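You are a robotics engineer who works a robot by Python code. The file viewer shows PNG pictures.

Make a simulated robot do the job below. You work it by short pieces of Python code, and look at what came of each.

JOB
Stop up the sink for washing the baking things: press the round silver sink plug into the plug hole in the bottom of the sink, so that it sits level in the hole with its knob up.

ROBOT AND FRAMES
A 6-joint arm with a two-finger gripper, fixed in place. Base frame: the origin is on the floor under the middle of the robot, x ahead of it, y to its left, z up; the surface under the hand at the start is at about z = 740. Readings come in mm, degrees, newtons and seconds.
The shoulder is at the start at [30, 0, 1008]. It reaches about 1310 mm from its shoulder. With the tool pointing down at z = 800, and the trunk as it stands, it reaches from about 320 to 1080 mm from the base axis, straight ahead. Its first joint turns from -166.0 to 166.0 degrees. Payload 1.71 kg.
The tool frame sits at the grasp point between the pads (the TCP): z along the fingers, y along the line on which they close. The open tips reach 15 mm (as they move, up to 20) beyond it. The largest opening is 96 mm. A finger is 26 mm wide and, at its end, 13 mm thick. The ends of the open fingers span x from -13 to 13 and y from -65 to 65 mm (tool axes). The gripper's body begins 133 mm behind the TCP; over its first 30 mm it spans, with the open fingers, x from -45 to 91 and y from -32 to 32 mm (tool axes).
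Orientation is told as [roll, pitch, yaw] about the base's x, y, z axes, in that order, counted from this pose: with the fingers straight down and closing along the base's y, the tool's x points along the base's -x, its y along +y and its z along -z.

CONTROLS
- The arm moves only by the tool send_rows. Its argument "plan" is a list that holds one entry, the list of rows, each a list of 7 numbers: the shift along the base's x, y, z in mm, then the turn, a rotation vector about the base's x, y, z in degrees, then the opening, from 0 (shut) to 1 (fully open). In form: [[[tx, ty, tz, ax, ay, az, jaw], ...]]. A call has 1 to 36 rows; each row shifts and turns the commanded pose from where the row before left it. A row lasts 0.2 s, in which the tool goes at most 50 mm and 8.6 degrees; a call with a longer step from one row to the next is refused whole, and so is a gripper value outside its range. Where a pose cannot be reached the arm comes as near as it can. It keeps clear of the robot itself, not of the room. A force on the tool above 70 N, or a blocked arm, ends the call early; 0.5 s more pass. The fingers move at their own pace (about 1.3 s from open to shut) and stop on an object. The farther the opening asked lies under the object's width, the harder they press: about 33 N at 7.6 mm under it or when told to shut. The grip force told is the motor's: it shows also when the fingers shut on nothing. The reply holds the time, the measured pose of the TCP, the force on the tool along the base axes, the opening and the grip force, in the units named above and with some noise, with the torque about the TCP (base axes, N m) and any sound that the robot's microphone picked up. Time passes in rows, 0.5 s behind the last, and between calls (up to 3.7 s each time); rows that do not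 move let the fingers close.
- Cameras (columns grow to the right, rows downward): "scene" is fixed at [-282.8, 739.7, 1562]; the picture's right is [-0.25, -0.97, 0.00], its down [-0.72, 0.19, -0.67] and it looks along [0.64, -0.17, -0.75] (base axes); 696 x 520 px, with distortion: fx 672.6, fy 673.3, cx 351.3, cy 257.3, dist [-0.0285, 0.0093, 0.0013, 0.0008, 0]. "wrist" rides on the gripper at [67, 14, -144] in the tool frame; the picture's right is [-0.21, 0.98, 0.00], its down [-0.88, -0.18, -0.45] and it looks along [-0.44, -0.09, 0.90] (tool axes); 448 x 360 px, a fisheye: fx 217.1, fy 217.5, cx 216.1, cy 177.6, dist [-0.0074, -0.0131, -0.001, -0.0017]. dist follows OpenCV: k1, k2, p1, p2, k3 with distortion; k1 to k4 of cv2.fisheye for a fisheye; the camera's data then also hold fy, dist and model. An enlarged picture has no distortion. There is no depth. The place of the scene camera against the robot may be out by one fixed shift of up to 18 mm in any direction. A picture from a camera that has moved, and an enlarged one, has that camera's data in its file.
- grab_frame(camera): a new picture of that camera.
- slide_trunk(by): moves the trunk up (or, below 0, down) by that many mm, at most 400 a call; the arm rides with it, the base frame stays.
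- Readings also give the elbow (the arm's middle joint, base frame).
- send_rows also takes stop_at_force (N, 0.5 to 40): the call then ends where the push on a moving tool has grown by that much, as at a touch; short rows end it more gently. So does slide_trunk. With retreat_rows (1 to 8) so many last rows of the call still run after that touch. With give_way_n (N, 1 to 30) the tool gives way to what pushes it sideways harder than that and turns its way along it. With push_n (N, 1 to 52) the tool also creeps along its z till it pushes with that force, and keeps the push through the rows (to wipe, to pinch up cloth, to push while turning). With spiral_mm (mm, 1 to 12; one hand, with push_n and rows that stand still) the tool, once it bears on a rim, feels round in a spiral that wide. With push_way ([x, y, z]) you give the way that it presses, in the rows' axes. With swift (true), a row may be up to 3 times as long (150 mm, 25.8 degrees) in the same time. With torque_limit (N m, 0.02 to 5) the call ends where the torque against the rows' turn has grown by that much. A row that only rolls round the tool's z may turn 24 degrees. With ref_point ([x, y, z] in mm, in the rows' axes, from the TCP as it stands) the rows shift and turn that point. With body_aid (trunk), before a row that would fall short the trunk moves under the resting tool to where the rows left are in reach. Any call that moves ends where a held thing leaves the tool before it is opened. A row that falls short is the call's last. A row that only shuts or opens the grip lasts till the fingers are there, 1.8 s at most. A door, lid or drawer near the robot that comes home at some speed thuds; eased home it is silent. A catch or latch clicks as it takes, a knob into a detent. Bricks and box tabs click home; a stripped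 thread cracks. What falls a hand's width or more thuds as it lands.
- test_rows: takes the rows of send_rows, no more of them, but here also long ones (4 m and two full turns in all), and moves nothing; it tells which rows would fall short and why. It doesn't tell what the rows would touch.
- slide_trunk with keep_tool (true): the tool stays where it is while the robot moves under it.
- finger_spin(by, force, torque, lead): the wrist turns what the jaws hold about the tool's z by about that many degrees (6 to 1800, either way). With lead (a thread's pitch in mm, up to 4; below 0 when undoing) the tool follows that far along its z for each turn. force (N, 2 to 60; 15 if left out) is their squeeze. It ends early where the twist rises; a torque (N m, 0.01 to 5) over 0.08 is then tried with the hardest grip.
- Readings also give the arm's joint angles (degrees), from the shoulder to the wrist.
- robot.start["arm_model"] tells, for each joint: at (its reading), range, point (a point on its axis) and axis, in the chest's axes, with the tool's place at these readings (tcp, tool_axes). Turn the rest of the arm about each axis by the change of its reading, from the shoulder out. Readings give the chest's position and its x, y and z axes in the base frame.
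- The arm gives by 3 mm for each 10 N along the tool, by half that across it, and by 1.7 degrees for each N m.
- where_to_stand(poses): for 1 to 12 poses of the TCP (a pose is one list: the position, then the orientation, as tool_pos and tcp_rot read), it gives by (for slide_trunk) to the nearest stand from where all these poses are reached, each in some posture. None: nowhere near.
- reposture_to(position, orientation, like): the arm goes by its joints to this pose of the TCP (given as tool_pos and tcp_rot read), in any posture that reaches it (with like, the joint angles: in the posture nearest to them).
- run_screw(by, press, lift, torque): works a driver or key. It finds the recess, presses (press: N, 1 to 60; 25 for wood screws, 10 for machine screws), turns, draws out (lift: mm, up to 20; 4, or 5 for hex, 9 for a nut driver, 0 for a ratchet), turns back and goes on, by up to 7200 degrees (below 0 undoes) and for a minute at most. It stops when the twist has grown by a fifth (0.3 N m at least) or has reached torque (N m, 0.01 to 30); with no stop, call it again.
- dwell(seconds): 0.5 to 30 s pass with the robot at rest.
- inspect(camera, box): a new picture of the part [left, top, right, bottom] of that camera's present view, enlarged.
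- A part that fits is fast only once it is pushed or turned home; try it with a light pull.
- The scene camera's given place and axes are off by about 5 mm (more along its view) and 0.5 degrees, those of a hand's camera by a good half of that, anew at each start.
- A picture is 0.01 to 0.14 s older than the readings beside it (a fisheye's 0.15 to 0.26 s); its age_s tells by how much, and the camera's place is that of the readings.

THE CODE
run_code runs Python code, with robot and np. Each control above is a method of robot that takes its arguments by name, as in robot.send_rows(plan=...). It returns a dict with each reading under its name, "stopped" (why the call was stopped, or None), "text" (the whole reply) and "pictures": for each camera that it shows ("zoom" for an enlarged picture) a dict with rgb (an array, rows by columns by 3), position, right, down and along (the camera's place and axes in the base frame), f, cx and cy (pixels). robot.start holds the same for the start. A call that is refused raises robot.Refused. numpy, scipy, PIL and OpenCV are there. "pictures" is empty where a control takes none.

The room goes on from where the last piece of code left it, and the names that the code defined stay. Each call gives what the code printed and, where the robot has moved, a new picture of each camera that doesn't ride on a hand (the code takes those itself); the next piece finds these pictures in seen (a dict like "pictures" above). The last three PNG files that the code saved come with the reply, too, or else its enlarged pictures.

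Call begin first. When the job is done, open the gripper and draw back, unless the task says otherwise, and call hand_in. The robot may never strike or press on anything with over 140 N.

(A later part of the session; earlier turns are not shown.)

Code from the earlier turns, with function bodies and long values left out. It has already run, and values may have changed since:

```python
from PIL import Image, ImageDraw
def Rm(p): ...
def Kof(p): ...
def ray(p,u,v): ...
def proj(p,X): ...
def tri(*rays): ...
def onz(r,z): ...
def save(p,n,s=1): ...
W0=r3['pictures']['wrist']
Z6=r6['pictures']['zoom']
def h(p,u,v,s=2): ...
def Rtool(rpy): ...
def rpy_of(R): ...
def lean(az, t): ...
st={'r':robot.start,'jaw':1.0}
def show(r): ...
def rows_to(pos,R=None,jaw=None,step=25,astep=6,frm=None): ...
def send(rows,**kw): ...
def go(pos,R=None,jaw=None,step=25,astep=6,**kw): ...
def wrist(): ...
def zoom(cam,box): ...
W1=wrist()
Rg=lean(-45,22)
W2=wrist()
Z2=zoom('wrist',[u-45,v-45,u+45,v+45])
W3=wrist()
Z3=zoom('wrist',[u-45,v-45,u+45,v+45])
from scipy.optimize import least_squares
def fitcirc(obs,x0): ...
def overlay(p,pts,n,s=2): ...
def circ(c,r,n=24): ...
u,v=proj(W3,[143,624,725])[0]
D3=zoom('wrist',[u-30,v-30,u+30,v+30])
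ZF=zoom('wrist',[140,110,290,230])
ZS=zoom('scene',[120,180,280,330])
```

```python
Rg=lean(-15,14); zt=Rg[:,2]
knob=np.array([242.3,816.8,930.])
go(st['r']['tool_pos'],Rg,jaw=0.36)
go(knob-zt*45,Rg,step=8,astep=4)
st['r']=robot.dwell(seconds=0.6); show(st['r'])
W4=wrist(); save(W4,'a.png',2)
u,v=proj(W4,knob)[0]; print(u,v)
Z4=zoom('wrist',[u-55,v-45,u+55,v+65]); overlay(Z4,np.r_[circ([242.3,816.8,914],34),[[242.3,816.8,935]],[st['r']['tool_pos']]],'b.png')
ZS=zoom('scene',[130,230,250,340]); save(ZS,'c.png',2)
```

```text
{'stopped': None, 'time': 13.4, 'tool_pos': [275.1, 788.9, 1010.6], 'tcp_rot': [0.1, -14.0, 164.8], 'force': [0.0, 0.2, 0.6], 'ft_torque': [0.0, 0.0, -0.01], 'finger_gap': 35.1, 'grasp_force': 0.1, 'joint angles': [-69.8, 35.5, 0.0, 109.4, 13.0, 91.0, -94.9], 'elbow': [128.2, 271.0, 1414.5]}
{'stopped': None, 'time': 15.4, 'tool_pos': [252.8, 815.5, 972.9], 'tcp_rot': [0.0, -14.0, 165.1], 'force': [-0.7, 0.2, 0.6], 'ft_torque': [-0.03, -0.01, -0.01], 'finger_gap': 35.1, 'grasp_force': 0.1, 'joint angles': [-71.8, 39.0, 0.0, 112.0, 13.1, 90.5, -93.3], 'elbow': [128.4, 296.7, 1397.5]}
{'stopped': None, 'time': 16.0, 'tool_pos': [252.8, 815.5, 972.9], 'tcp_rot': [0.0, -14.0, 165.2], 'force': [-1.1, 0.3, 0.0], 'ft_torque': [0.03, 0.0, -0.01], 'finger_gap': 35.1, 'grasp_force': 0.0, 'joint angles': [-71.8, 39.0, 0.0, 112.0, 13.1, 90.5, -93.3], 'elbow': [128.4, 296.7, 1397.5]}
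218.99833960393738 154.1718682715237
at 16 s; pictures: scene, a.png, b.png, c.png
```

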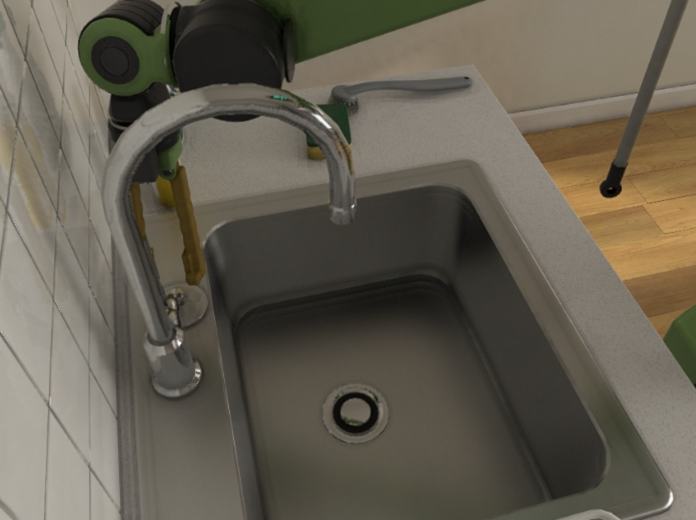

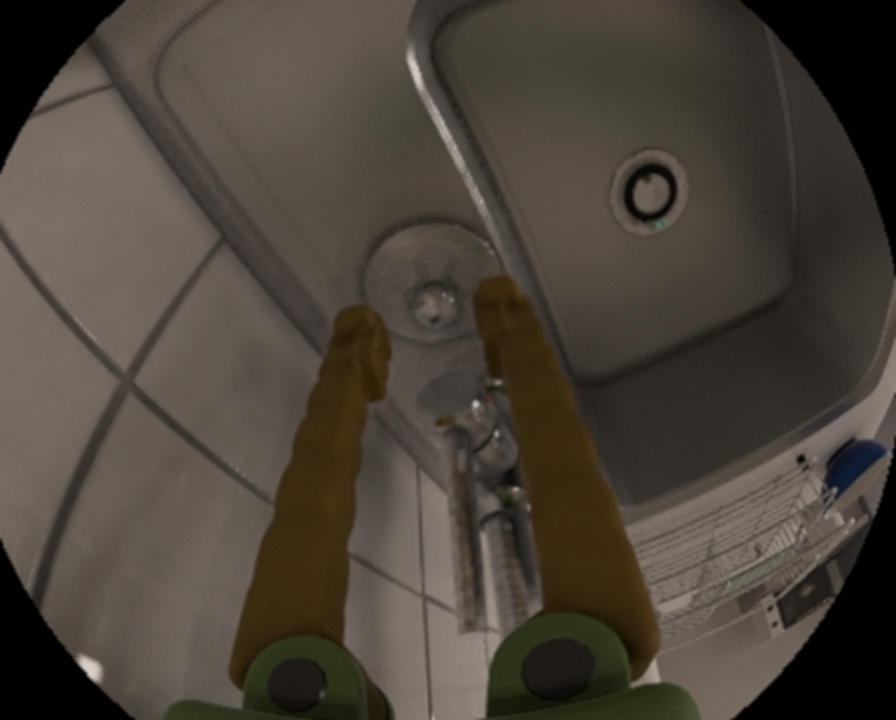

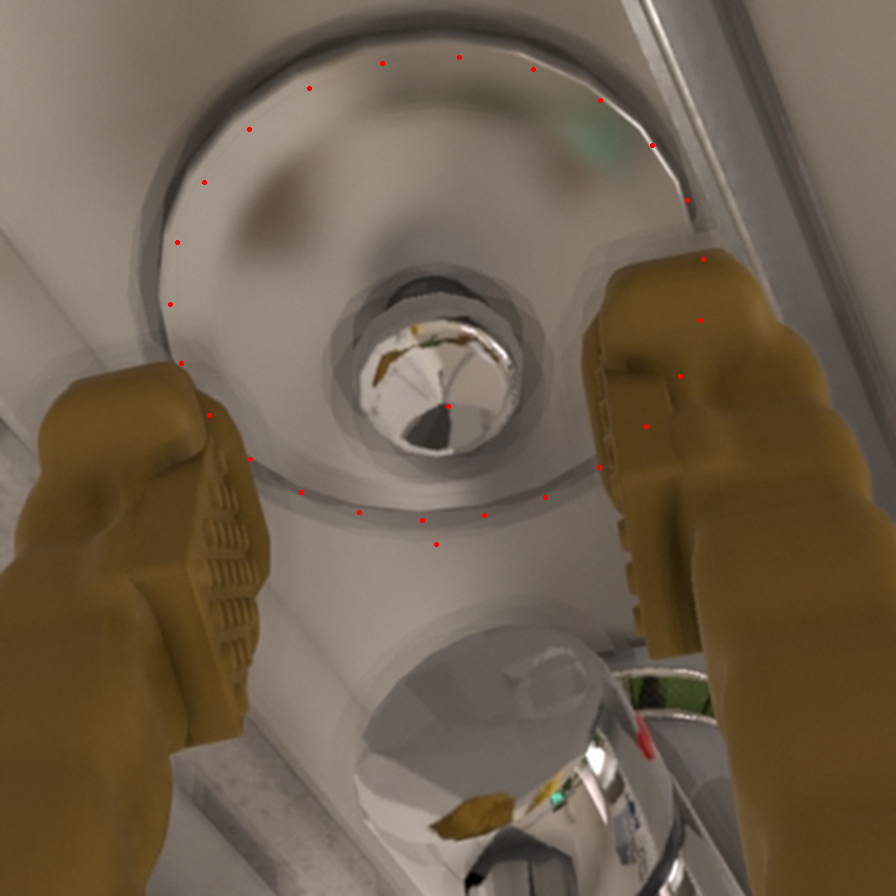

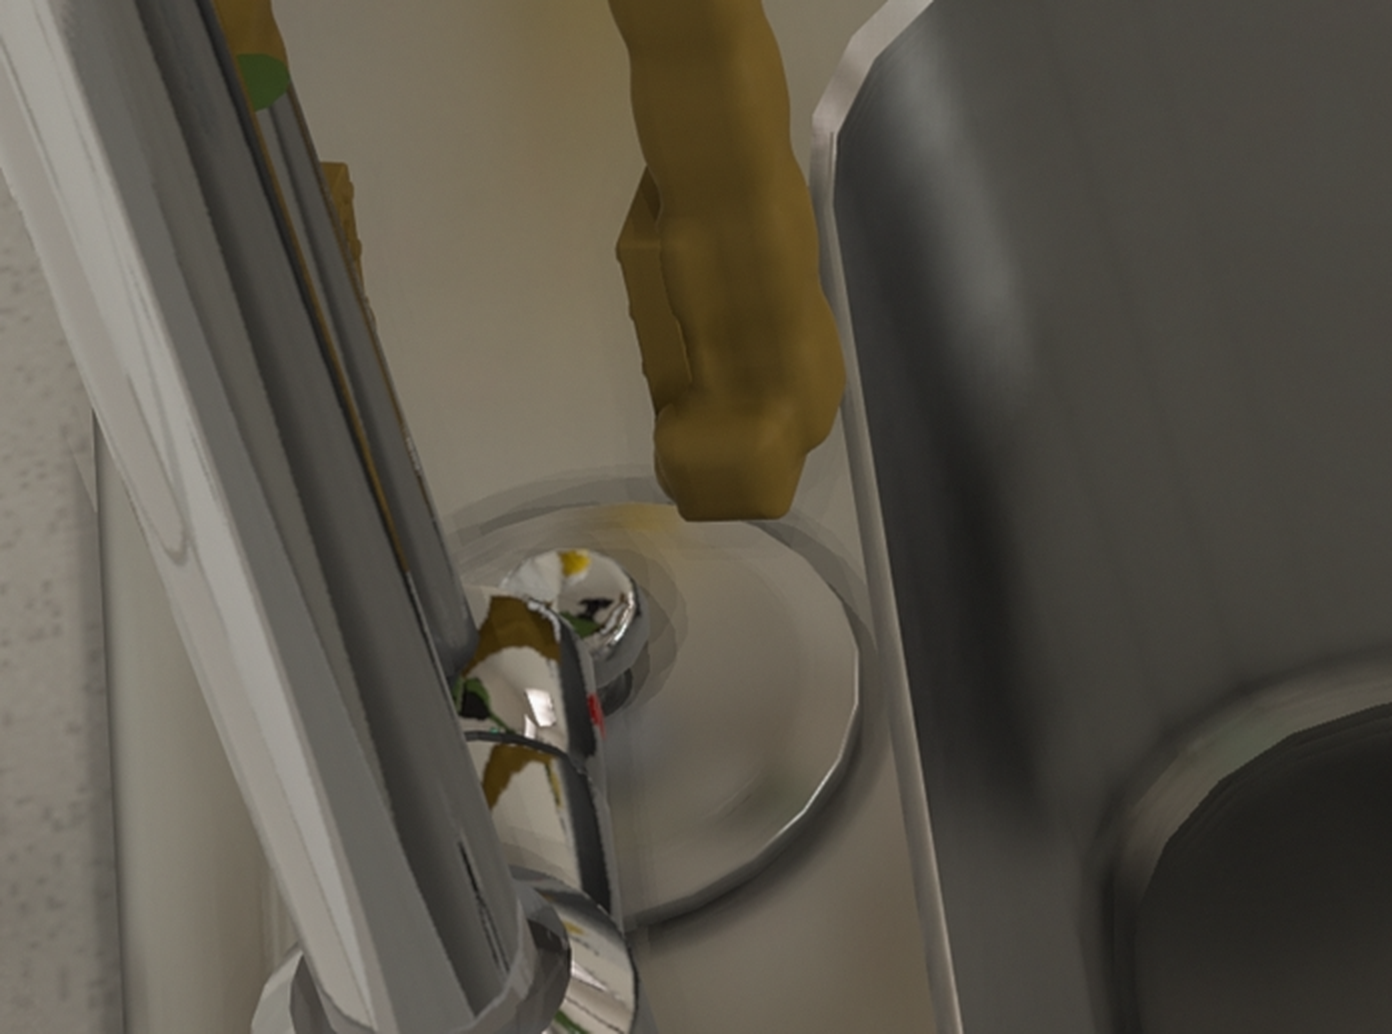

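```python
dz2=(Z2,[(142,350),(200,238),(380,184),(520,212),(610,340),(540,462),(380,517),(200,462)])
dz3=(Z3,[(103,320),(170,172),(370,95),(575,172),(646,320),(570,487),(380,560),(180,495)])
dz4=(Z4,[(160,280),(200,150),(300,70),(440,38),(530,55),(640,130),(688,210),(440,508),(330,490),(540,490)])
print('disc',fitcirc([dz2,dz3,dz4],[240,820,912,33]))
print('knob',fitcirc([(Z2,[(320,468),(455,462),(388,420),(388,515)]),(Z3,[(299,437),(461,435),(380,372),(380,505)]),(Z4,[(360,388),(518,385),(440,319),(440,456)])],[240,820,928,9]))
for z in (928,931,934): print(onz(h(Z4,439,387),z))
for z in (908,911,914):
    P=np.array([onz(h(Z4,*q),z) for q in dz4[1]]); s=least_squares(lambda x:np.hypot(P[:,0]-x[0],P[:,1]-x[1])-x[2],[240,820,30]); print(z,s.x)
# finger midpoint in tool frame
Rt=Rtool(st['r']['tcp_rot']); T=np.array(st['r']['tool_pos'])
for q in [(268,570),(608,470),(200,445),(598,350),(243,735),(650,655)]:
    o,d=h(Z4,*q); o=Rt.T@(o-T); d=Rt.T@d
    yy=-17.5 if q[0]<400 else 17.5
    print(q,o+d*(yy-o[1])/d[1])
```

```text
disc (array([243.305, 816.706, 913.773,  34.149]), np.float64(1.557861216013798))
knob (array([243.177, 816.569, 934.612,   9.585]), np.float64(1.30907294993548))
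[240.82  818.332 928.   ]
[242.714 817.589 931.   ]
[244.608 816.845 934.   ]
908 [241.347 818.239  35.104]
911 [243.033 817.576  34.549]
914 [244.719 816.912  33.993]
(268, 570) [ -1.244 -17.5     4.147]
(608, 470) [ 4.981 17.5   -1.368]
(200, 445) [ 18.291 -17.5    -9.484]
(598, 350) [ 27.3    17.5   -30.393]
(243, 735) [ -2.647 -17.5   -24.609]
(650, 655) [  0.673  17.5   -29.163]
at 16 s; pictures: none, as the robot has not moved
```

```python
knob=np.array([243.2,817.1,931.])
go(knob-zt*18,Rg,step=6)
r=go(knob+zt*1,Rg,step=1.2,stop_at_force=3)
print(r['text'])
st['r']=robot.dwell(seconds=0.6); show(st['r'])
W5=wrist(); 
u,v=proj(W5,knob)[0]; print(u,v)
Z5b=zoom('wrist',[u-55,v-55,u+55,v+55]); overlay(Z5b,np.r_[circ([243.2,817.1,913],34),[[243.2,817.1,935]],[st['r']['tool_pos']]],'b.png')
ZS=zoom('scene',[130,230,250,340]); save(ZS,'c.png',2)
```

```text
{'stopped': None, 'time': 17.5, 'tool_pos': [246.9, 814.9, 949.6], 'tcp_rot': [0.0, -14.0, 165.2], 'force': [-0.2, -0.6, 0.3], 'ft_torque': [0.0, -0.01, -0.03], 'finger_gap': 35.1, 'grasp_force': 0.1, 'joint angles': [-72.2, 40.0, 0.0, 114.6, 13.1, 90.4, -93.0], 'elbow': [129.8, 304.9, 1391.0]}
{'stopped': "stopped in row 10: the force on the tool changed by as much as was asked; the commanded pose now lies on the row's line, as far along as the tool got", 'time': 20.0, 'tool_pos': [245.1, 817.7, 940.7], 'tcp_rot': [0.0, -14.0, 165.2], 'force': [0.4, -0.6, -0.5], 'ft_torque': [0.0, 0.0, 0.0], 'finger_gap': 35.1, 'grasp_force': 0.1, 'joint angles': [-72.3, 40.5, 0.0, 115.4, 13.1, 90.4, -92.9], 'elbow': [127.7, 309.9, 1389.4]}
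time: 20.0
tool_pos: [245.1, 817.7, 940.7]
tcp_rot: [0.0, -14.0, 165.2]
force: [0.4, -0.6, -0.5]
ft_torque: [0.0, 0.0, 0.0]
finger_gap: 35.1
grasp_force: 0.1
joint angles: [-72.3, 40.5, 0.0, 115.4, 13.1, 90.4, -92.9]
elbow: [127.7, 309.9, 1389.4]
joints allow a turn about the tool's z of: [260.0, -70.0]
trunk travel left (down, up): [-175.0, 215.0]
chest position: [15.7, 1.1, 1007.8]
chest axes: [[0.9999, 0.0, -0.0156], [0.0, 1.0, -0.0002], [0.0156, 0.0002, 0.9999]]
stopped in row 10: the force on the tool changed by as much as was asked; the commanded pose now lies on the row's line, as far along as the tool got
{'stopped': None, 'time': 20.6, 'tool_pos': [245.1, 817.7, 940.8], 'tcp_rot': [0.0, -14.0, 165.2], 'force': [-0.4, -0.3, 0.3], 'ft_torque': [0.0, -0.01, 0.01], 'finger_gap': 35.1, 'grasp_force': 0.1, 'joint angles': [-72.3, 40.5, 0.0, 115.4, 13.1, 90.4, -92.9], 'elbow': [127.7, 309.9, 1389.4]}
216.92534179999367 168.2213959383747
at 21 s; pictures: scene, b.png, c.png
```

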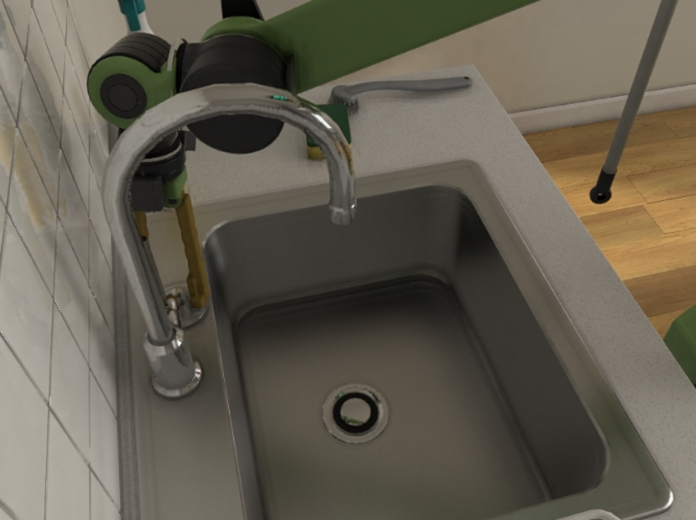

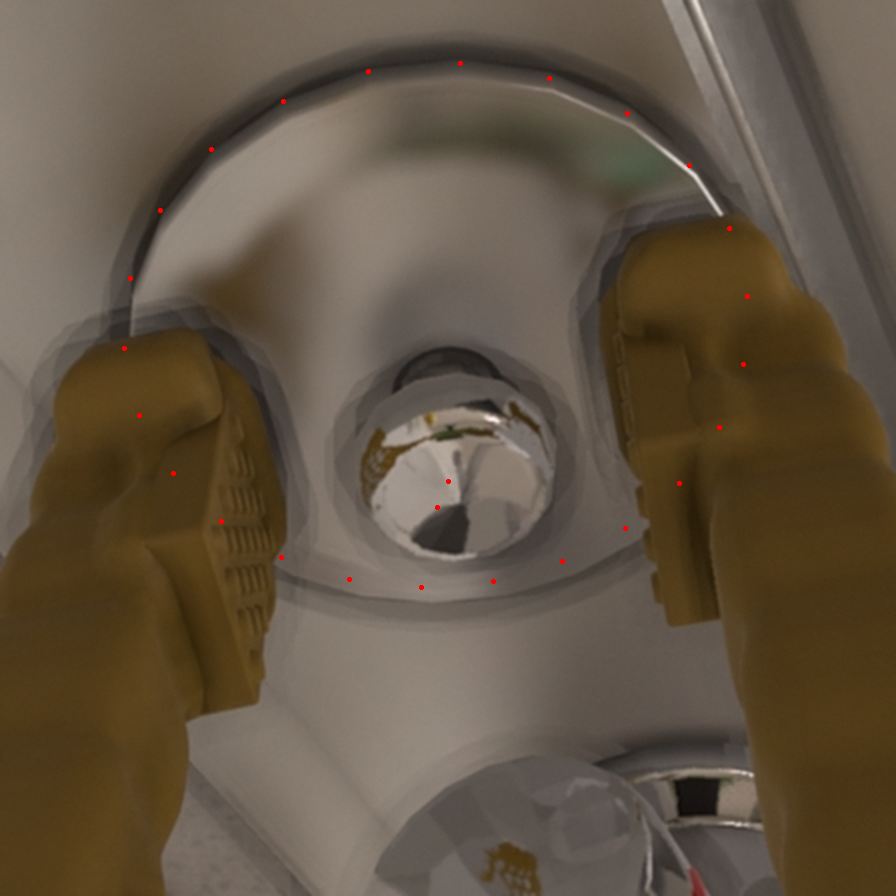

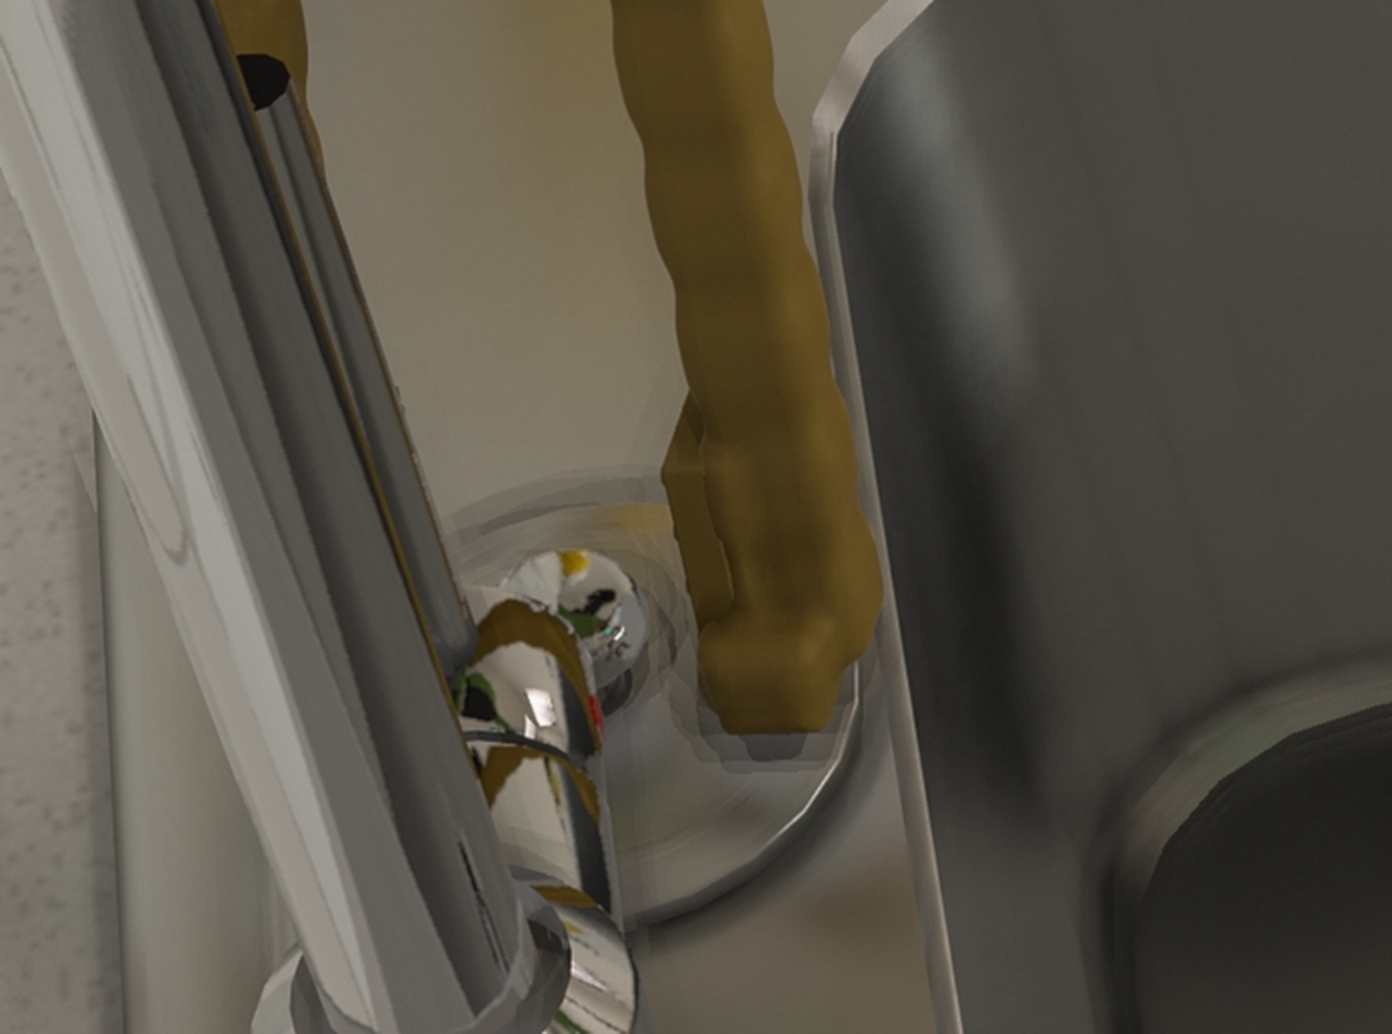

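```python
send([[-0.3,-1.0,0.6,0,0,0,0.36],[0,0,0,0,0,0,0.36]])
send([[0,0,0,0,0,0,0.27],[0,0,0,0,0,0,0.22],[0,0,0,0,0,0,0.18],[0,0,0,0,0,0,0.12],[0,0,0,0,0,0,0.0],[0,0,0,0,0,0,0.0]])
Tg=np.array(st['r']['tool_pos']); Rgm=Rtool(st['r']['tcp_rot'])
box=[162,113,272,223]
Zg=zoom('wrist',box); save(Zg,'a.png',2)
send([[1,-0.5,3,0,0,0,0]]*4)
st['r']=robot.dwell(seconds=0.6); show(st['r'])
Zh=zoom('wrist',box); save(Zh,'b.png',2)
ZS=zoom('scene',[130,230,250,340]); save(ZS,'c.png',2)
```

```text
{'stopped': None, 'time': 21.0, 'tool_pos': [245.0, 814.6, 940.4], 'tcp_rot': [0.0, -14.0, 165.2], 'force': [0.4, 0.1, -0.3], 'ft_torque': [0.01, 0.01, -0.01], 'finger_gap': 35.1, 'grasp_force': 0.0, 'joint angles': [-72.3, 40.3, 0.0, 115.5, 13.1, 90.3, -92.9], 'elbow': [126.7, 307.0, 1387.3]}
{'stopped': None, 'time': 23.2, 'tool_pos': [245.4, 815.0, 940.2], 'tcp_rot': [0.1, -13.9, 165.2], 'force': [0.5, 0.1, 0.1], 'ft_torque': [-0.03, 0.02, 0.02], 'finger_gap': 20.1, 'grasp_force': 28.6, 'joint angles': [-72.3, 40.4, 0.0, 115.4, 12.9, 90.4, -92.8], 'elbow': [127.4, 307.0, 1386.0]}
{'stopped': None, 'time': 24.5, 'tool_pos': [249.2, 813.6, 952.9], 'tcp_rot': [-0.1, -13.7, 165.2], 'force': [0.0, -1.2, -0.9], 'ft_torque': [-0.03, 0.0, -0.01], 'finger_gap': 20.1, 'grasp_force': 28.4, 'joint angles': [-72.1, 39.6, 0.0, 114.3, 12.9, 90.4, -93.0], 'elbow': [129.3, 303.4, 1390.8]}
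{'stopped': None, 'time': 25.1, 'tool_pos': [249.4, 814.0, 952.9], 'tcp_rot': [-0.1, -13.8, 165.2], 'force': [-0.1, -0.7, 0.5], 'ft_torque': [0.03, 0.02, 0.03], 'finger_gap': 20.1, 'grasp_force': 28.6, 'joint angles': [-72.1, 39.7, 0.0, 114.2, 12.9, 90.4, -93.0], 'elbow': [129.3, 303.4, 1390.8]}
at 25 s; pictures: scene, a.png, b.png, c.png
```

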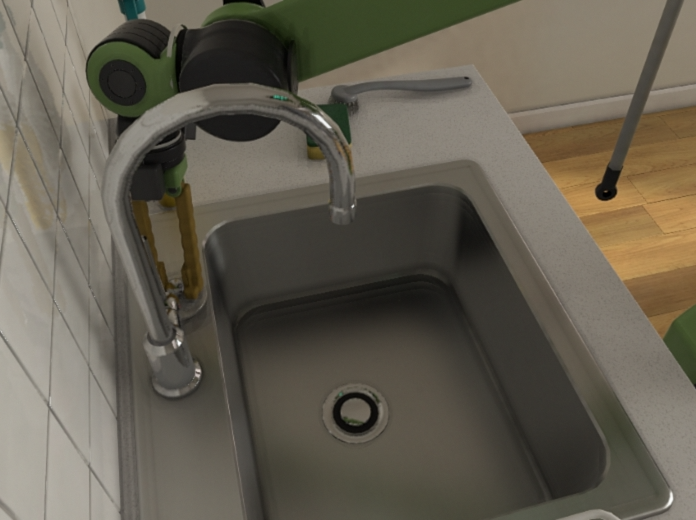

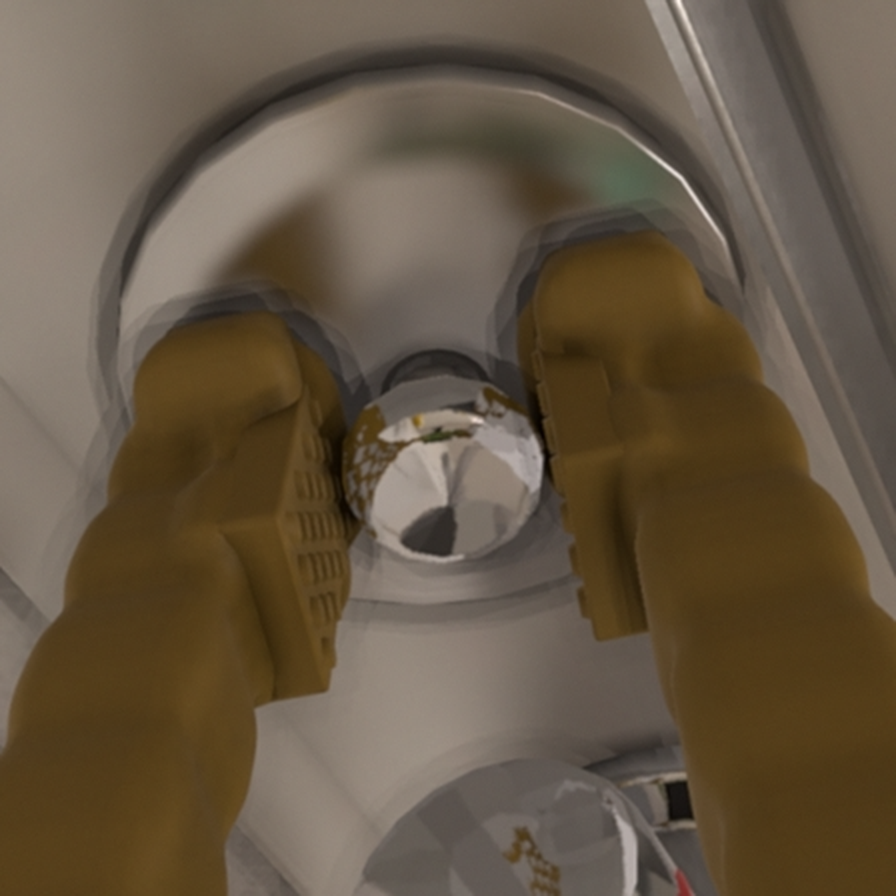

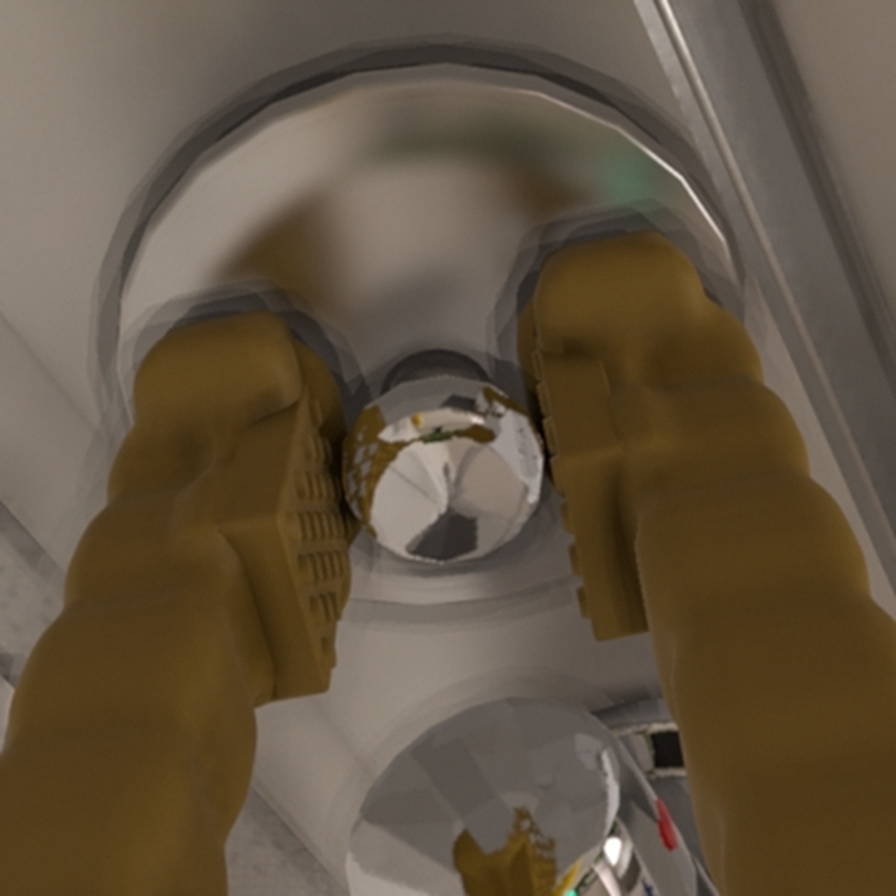

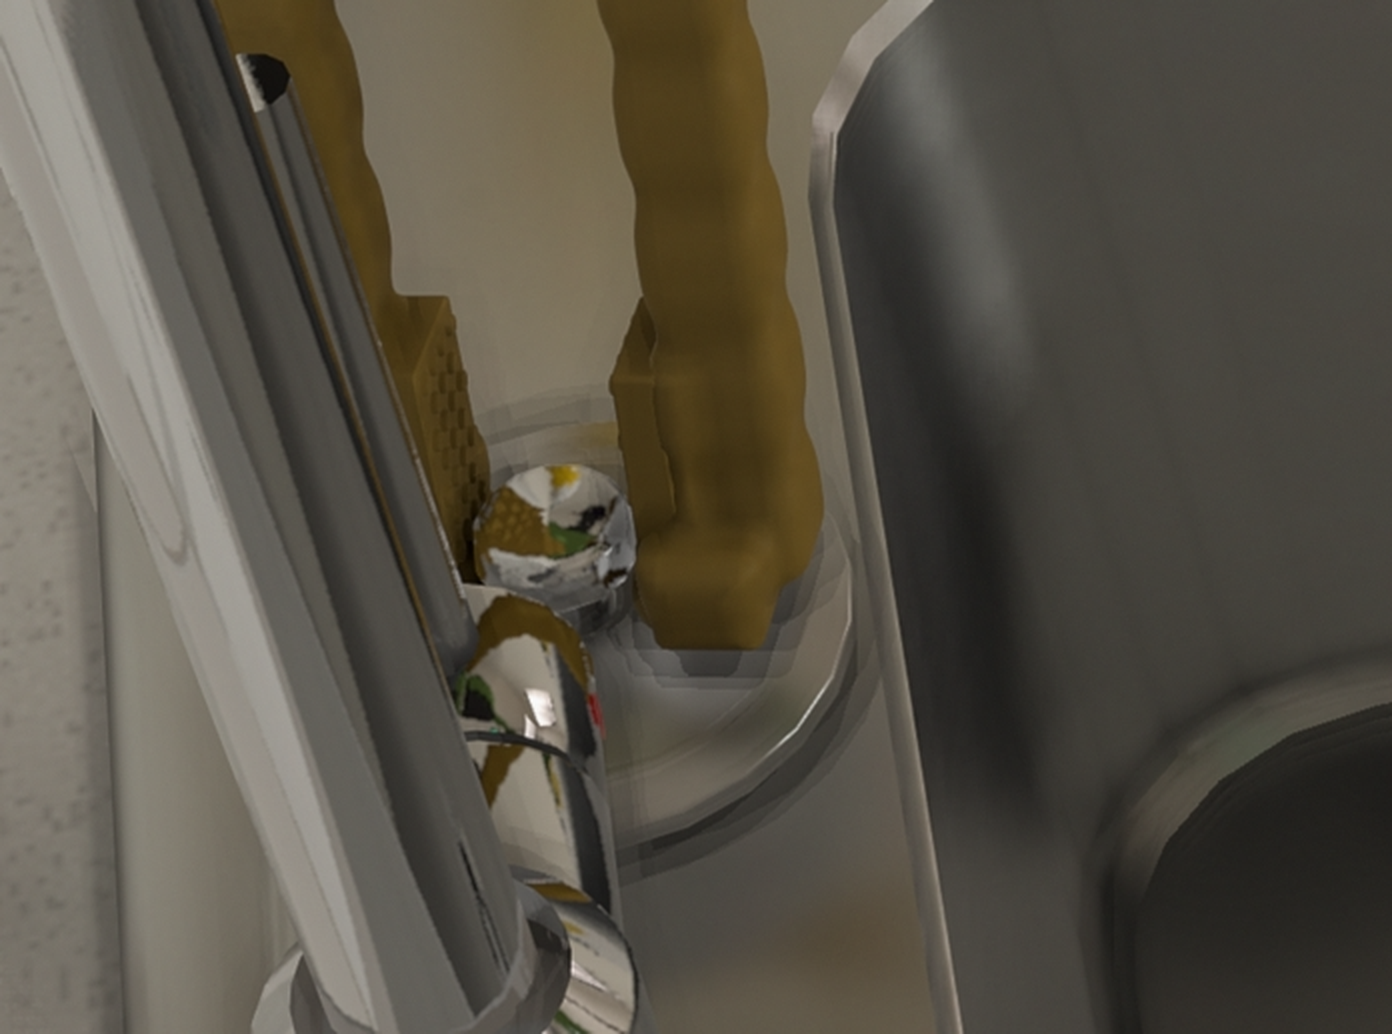

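```python
go([280,790,960],Rg,step=8)
go([280,690,960],Rg,step=20)
Rd=lean(-65,14)
go([265,580,930],Rd,step=15,astep=5)
go([215,580,820],Rd,step=15)
st['r']=robot.dwell(seconds=0.6); show(st['r'])
W6=wrist(); save(W6,'a.png',2)
Zi=zoom('wrist',box); save(Zi,'b.png',2)
u,v=proj(W6,[143.5,623,728])[0]; print(u,v)
D6=zoom('wrist',[u-45,v-45,u+45,v+45]); save(D6,'c.png',2)
```

```text
{'stopped': None, 'time': 26.4, 'tool_pos': [279.3, 790.6, 959.5], 'tcp_rot': [-0.1, -13.9, 164.6], 'force': [0.5, 0.2, -0.7], 'ft_torque': [-0.02, -0.02, -0.01], 'finger_gap': 19.5, 'grasp_force': 28.1, 'joint angles': [-69.5, 37.9, 0.0, 114.6, 13.0, 90.8, -95.0], 'elbow': [138.2, 285.6, 1403.6]}
{'stopped': None, 'time': 28.2, 'tool_pos': [280.3, 690.1, 960.3], 'tcp_rot': [0.3, -14.0, 165.0], 'force': [-0.1, 0.2, -0.3], 'ft_torque': [-0.01, -0.02, 0.0], 'finger_gap': 19.5, 'grasp_force': 27.8, 'joint angles': [-66.8, 28.6, 0.0, 120.8, 13.0, 92.0, -98.1], 'elbow': [121.4, 217.9, 1444.5]}
{'stopped': None, 'time': 31.0, 'tool_pos': [265.2, 579.0, 930.9], 'tcp_rot': [-0.2, -14.3, 115.1], 'force': [-0.8, -0.6, -1.4], 'ft_torque': [0.02, -0.01, 0.0], 'finger_gap': 20.0, 'grasp_force': 28.4, 'joint angles': [-65.1, 15.6, 0.0, 132.2, 10.1, 80.3, -50.9], 'elbow': [90.8, 124.9, 1491.4]}
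{'stopped': None, 'time': 33.3, 'tool_pos': [214.4, 580.7, 818.5], 'tcp_rot': [0.0, -14.0, 115.0], 'force': [0.9, 0.1, -0.5], 'ft_torque': [0.01, -0.02, -0.03], 'finger_gap': 19.6, 'grasp_force': 28.6, 'joint angles': [-69.8, 25.7, 0.0, 148.2, 9.3, 79.9, -46.1], 'elbow': [103.5, 202.1, 1459.9]}
{'stopped': None, 'time': 33.9, 'tool_pos': [214.4, 580.8, 818.7], 'tcp_rot': [0.0, -14.0, 115.0], 'force': [-0.3, 0.0, -1.5], 'ft_torque': [0.0, 0.03, 0.05], 'finger_gap': 19.6, 'grasp_force': 28.3, 'joint angles': [-69.8, 25.6, 0.0, 148.1, 9.3, 79.9, -46.1], 'elbow': [103.5, 202.1, 1459.9]}
259.249810567783 162.04346190678683
at 34 s; pictures: scene, a.png, b.png, c.png
```

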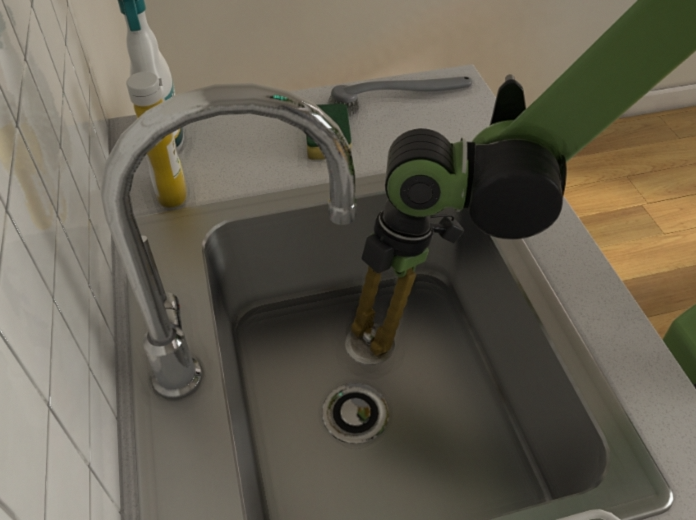

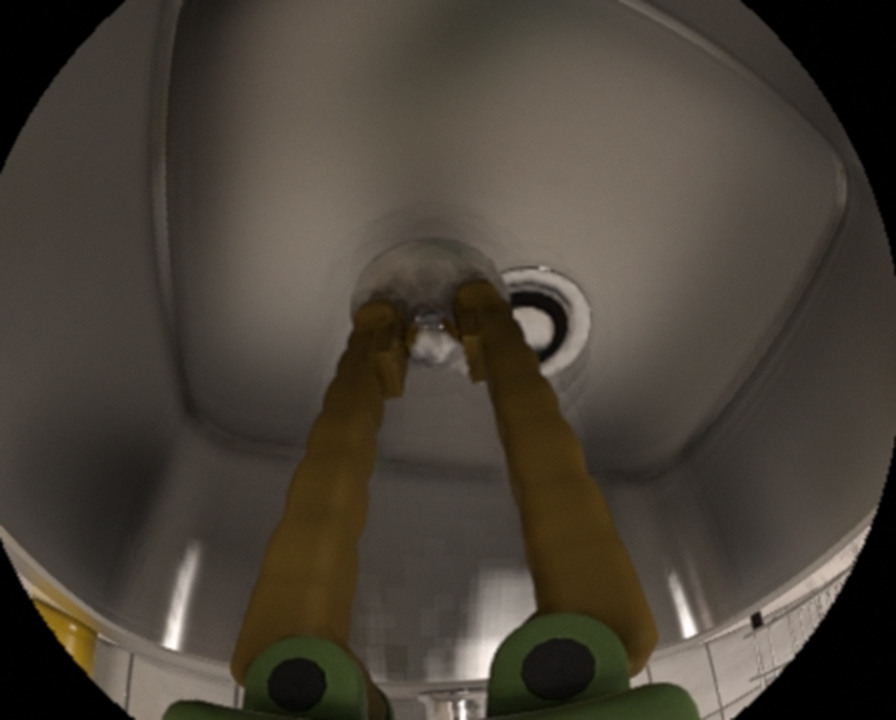

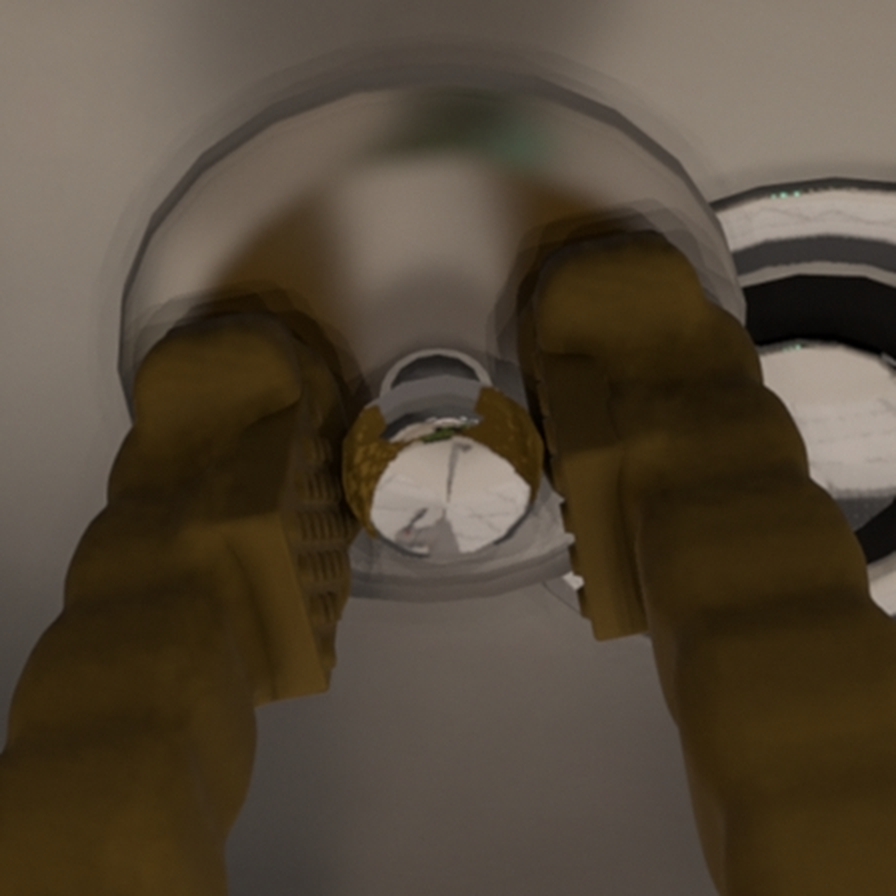

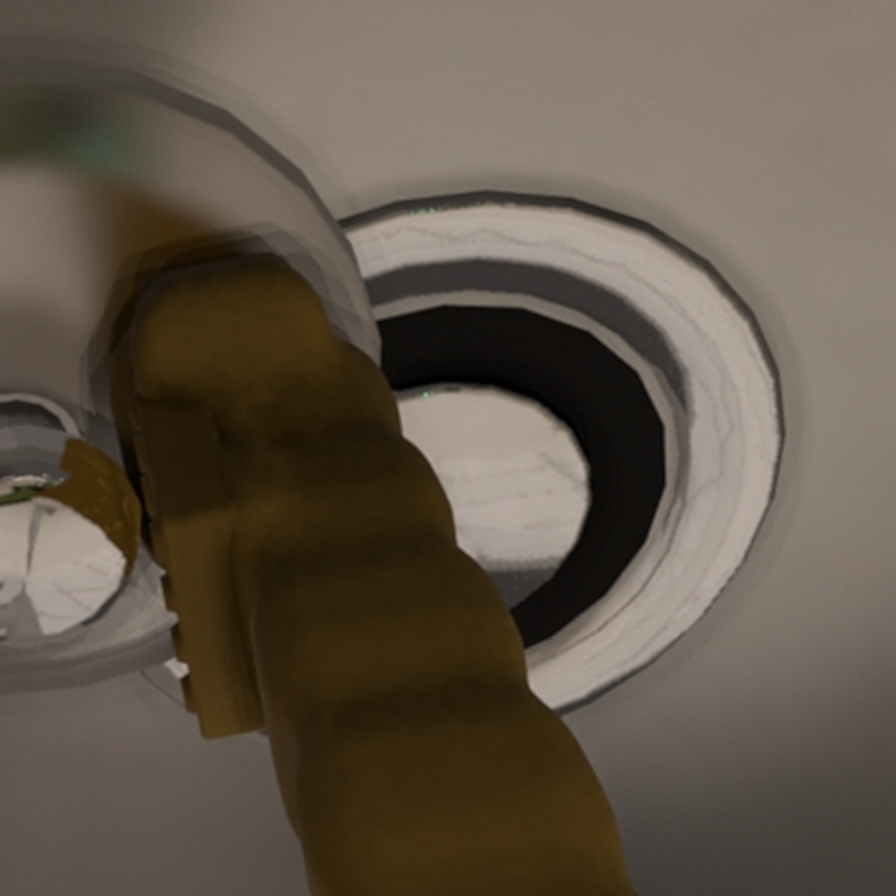

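```python
print('spout end',tri(h(W1,503,603),h(Z6,245,580)))
go([222,640,800],Rd,step=15)
st['r']=robot.dwell(seconds=0.6)
W7=wrist(); u,v=proj(W7,[143.5,623,728])[0]; print(u,v)
D7=zoom('wrist',[u-42,v-42,u+42,v+42]); save(D7,'a.png',2)
go([190,570,800],Rd,step=15)
go([60,570,800],Rd,step=20)
st['r']=robot.dwell(seconds=0.6)
W8=wrist(); u,v=proj(W8,[143.5,623,728])[0]; print(u,v)
D8=zoom('wrist',[u-42,v-42,u+42,v+42]); save(D8,'b.png',2)
```

```text
spout end (array([ 143.05 ,  637.745, 1114.02 ]), [0.1, 0.1])
{'stopped': None, 'time': 35.3, 'tool_pos': [221.8, 640.0, 799.4], 'tcp_rot': [0.0, -14.0, 115.0], 'force': [-0.6, 0.1, -0.8], 'ft_torque': [-0.01, 0.06, -0.01], 'finger_gap': 19.6, 'grasp_force': 28.0, 'joint angles': [-71.0, 31.8, 0.0, 146.4, 9.1, 79.8, -44.9], 'elbow': [119.4, 249.7, 1430.0]}
288.18984842401414 130.97048200922646
{'stopped': None, 'time': 37.6, 'tool_pos': [189.9, 568.6, 800.7], 'tcp_rot': [0.0, -14.0, 115.0], 'force': [0.3, 0.0, 0.6], 'ft_torque': [-0.04, 0.02, 0.0], 'finger_gap': 19.6, 'grasp_force': 28.6, 'joint angles': [-71.7, 26.5, 0.0, 151.7, 9.0, 79.6, -44.2], 'elbow': [101.3, 213.8, 1455.3]}
{'stopped': None, 'time': 39.3, 'tool_pos': [95.4, 570.5, 799.7], 'tcp_rot': [0.0, -14.0, 115.0], 'force': [0.1, -0.3, -0.5], 'ft_torque': [-0.02, 0.0, -0.01], 'finger_gap': 19.6, 'grasp_force': 28.2, 'joint angles': [-81.8, 25.5, 0.0, 153.4, 7.0, 78.2, -34.0], 'elbow': [60.0, 212.4, 1458.8]}
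160.29363604305 162.60074280823181
at 40 s; pictures: scene, a.png, b.png
```

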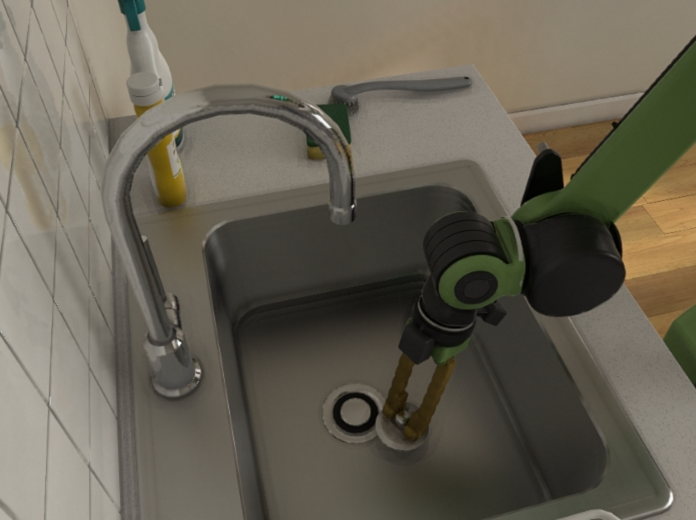

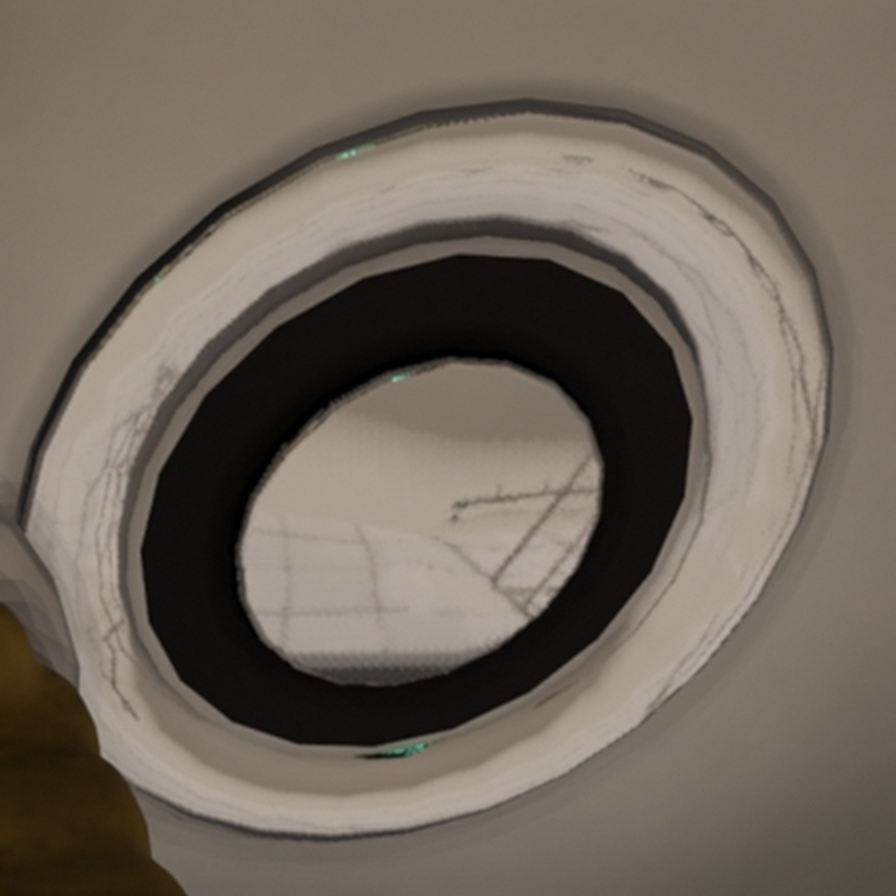

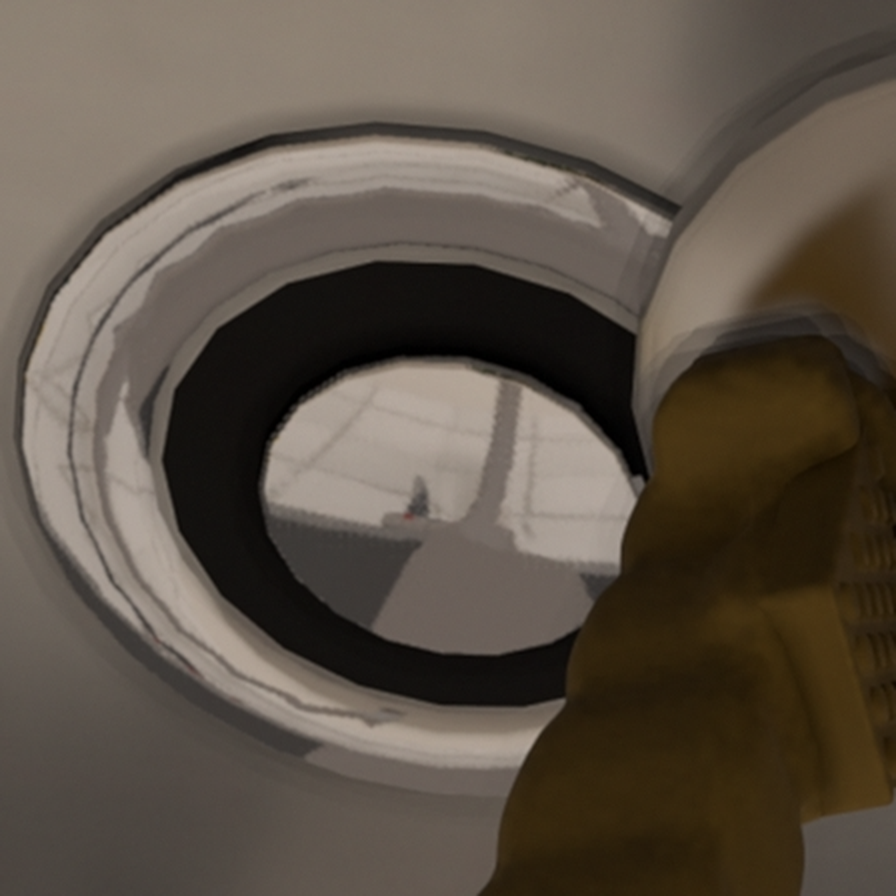

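```python
print(st['r']['text'])
print(robot.test_rows(plan=[rows_to([60,570,800],Rd,step=10)])['text'])
print(robot.test_rows(plan=[rows_to([146,620,800],Rd,step=10)+rows_to([146,620,740],None,step=10,frm=(np.array([146,620,800.]),Rd))])['text'])
o7=(D7,[(525,99),(625,110),(775,197),(832,360),(790,575),(640,718),(420,822),(290,840),(150,806),(35,440),(138,277),(320,155)])
o8=(D8,[(380,123),(270,136),(100,232),(18,380),(40,535),(150,660),(300,757),(590,162)])
o6=(D6,[(485,191),(580,199),(715,265),(784,430),(725,592),(590,700),(400,200)])
o3=(D3,[(508,227),(650,285),(693,400),(655,550),(520,690),(350,744),(210,690),(170,570),(225,400),(380,267)])
print('outer',fitcirc([o7,o8,o6],[143,623,728,45]))
print('outer+3',fitcirc([o7,o8,o6,o3],[143,623,728,45]))
b7=(D7,[(460,255),(550,259),(624,292),(672,350),(692,420),(684,500),(141,555),(152,478),(200,395),(275,327),(368,279)])
b8=(D8,[(378,262),(478,265),(570,294),(287,286),(218,329),(176,390),(163,460),(178,530)])
b6=(D6,[(455,306),(520,309),(585,331),(635,372),(663,430),(664,495)])
print('black',fitcirc([b7,b8,b6],[143,623,728,30]))
i7=(D7,[(455,357),(555,382),(604,470),(570,575),(480,655),(380,686),(280,660),(237,575),(280,447),(370,382)])
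i8=(D8,[(420,355),(320,381),(261,480),(300,580),(400,645),(490,657),(560,395)])
i6=(D6,[(440,383),(530,397),(592,490),(560,570)])
print('inner',fitcirc([i7,i8,i6],[143,623,728,20]))
# plug in the hand
pg=[(120,330),(135,250),(200,160),(330,85),(450,65),(545,88),(680,172),(745,290),(440,603),(540,588),(360,598)]
pg=[(121,320),(145,240),(215,158),(330,95),(450,78),(545,92),(680,175),(742,290),(440,602),(540,588),(360,597)]
for z in (912,914,916,918):
    P=np.array([onz(h(Zg,*q),z) for q in pg]); s=least_squares(lambda x:np.hypot(P[:,0]-x[0],P[:,1]-x[1])-x[2],[240,820,30]); print(z,s.x,np.abs(s.fun).max(), Rgm.T@(np.r_[s.x[:2],z]-Tg))
print(Tg, tri(h(Zg,443,468),(Tg,Rgm[:,2])))
```

```text
time: 39.9
tool_pos: [95.6, 570.5, 799.7]
tcp_rot: [0.0, -14.0, 115.0]
force: [-0.1, -0.2, -0.2]
mean force: [0.03, -0.02, -0.74]
ft_torque: [0.02, 0.01, -0.02]
finger_gap: 19.6
grasp_force: 28.7
joint angles: [-81.8, 25.5, 0.0, 153.4, 7.0, 78.2, -34.0]
elbow: [58.3, 209.7, 1460.5]
trunk travel left (down, up): [-175.0, 215.0]
chest position: [15.6, 1.1, 1007.8]
chest axes: [[0.9999, 0.0, -0.0155], [0.0, 1.0, -0.0001], [0.0155, 0.0001, 0.9999]]
would fall short: row 1, 2, 3, 4 (row 1: the arm would meet the robot's body; short by 9.0 mm and 0.0 degrees; the last pose is in reach with the trunk moved by -100.0 mm; with body_aid the robot looks for a place from which the rows are in reach)
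every row is in reach
outer (array([145.521, 620.745, 739.639,  45.394]), np.float64(1.6689731126177278))
outer+3 (array([145.184, 622.271, 737.543,  46.008]), np.float64(1.9388802305350694))
black (array([145.437, 622.045, 738.754,  31.17 ]), np.float64(1.1637432227983346))
inner (array([145.542, 621.395, 741.025,  20.552]), np.float64(1.4286379425396198))
912 [240.204 816.722  34.823] 0.469569370145706 [ 1.471 -0.388 28.686]
914 [241.479 816.192  34.371] 0.46347502391923 [ 2.318 -0.197 26.416]
916 [242.753 815.663  33.919] 0.45738067759064904 [ 3.165 -0.007 24.147]
918 [244.028 815.133  33.467] 0.451286331484404 [ 4.012  0.184 21.877]
[245.4 815.  940.2] (array([244.017, 815.246, 934.637]), [0.1, 0.1])
at 40 s; pictures: scene
```

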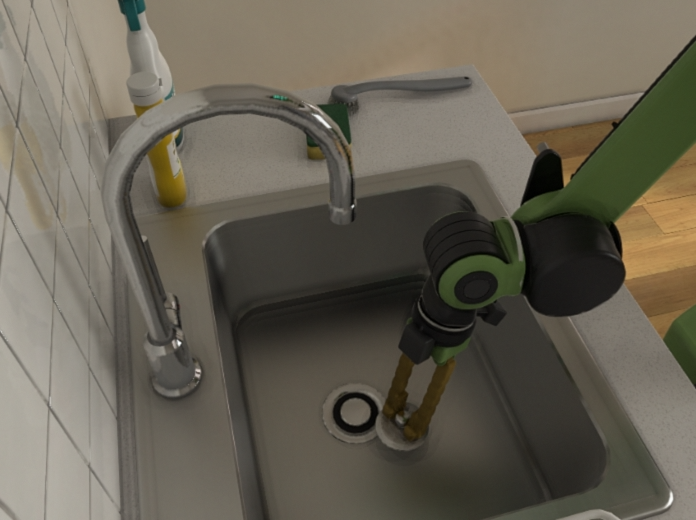

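```python
drain=np.array([145.4,621.3,739.3]); pt=np.array([3.2,0,24.1])
off=Rd@pt; print(off)
txy=drain[:2]-off[:2]
go([*txy,800],Rd,step=12)
go([*txy,786],Rd,step=5)
st['r']=robot.dwell(seconds=0.6); show(st['r'])
Z9=zoom('wrist',[147,93,287,233]); overlay(Z9,np.r_[circ(drain,45.4),circ(np.array(st['r']['tool_pos'])+Rtool(st['r']['tcp_rot'])@pt,33.9)],'a.png')
ZS9=zoom('scene',[295,350,415,460]); save(ZS9,'b.png',2)
```

```text
[ -1.152   2.47  -24.158]
{'stopped': None, 'time': 41.6, 'tool_pos': [143.8, 620.0, 800.4], 'tcp_rot': [0.0, -14.0, 115.0], 'force': [-0.6, -0.9, -0.7], 'ft_torque': [0.02, 0.0, 0.03], 'finger_gap': 19.6, 'grasp_force': 28.5, 'joint angles': [-77.5, 29.0, 0.0, 149.4, 7.9, 78.8, -38.4], 'elbow': [80.3, 237.1, 1443.5]}
{'stopped': None, 'time': 42.5, 'tool_pos': [146.5, 618.9, 785.5], 'tcp_rot': [0.0, -14.1, 115.0], 'force': [-0.4, 0.0, -0.9], 'ft_torque': [0.0, 0.01, 0.02], 'finger_gap': 19.6, 'grasp_force': 28.2, 'joint angles': [-77.2, 30.7, 0.0, 151.2, 8.0, 78.8, -38.6], 'elbow': [85.6, 248.9, 1437.3]}
{'stopped': None, 'time': 43.1, 'tool_pos': [146.3, 616.7, 784.7], 'tcp_rot': [0.0, -14.0, 115.0], 'force': [0.4, -0.3, -1.0], 'ft_torque': [0.02, 0.0, 0.01], 'finger_gap': 19.6, 'grasp_force': 28.3, 'joint angles': [-77.2, 30.7, 0.0, 151.3, 7.9, 78.8, -38.6], 'elbow': [85.6, 248.9, 1437.3]}
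at 43 s; pictures: scene, a.png, b.png
```

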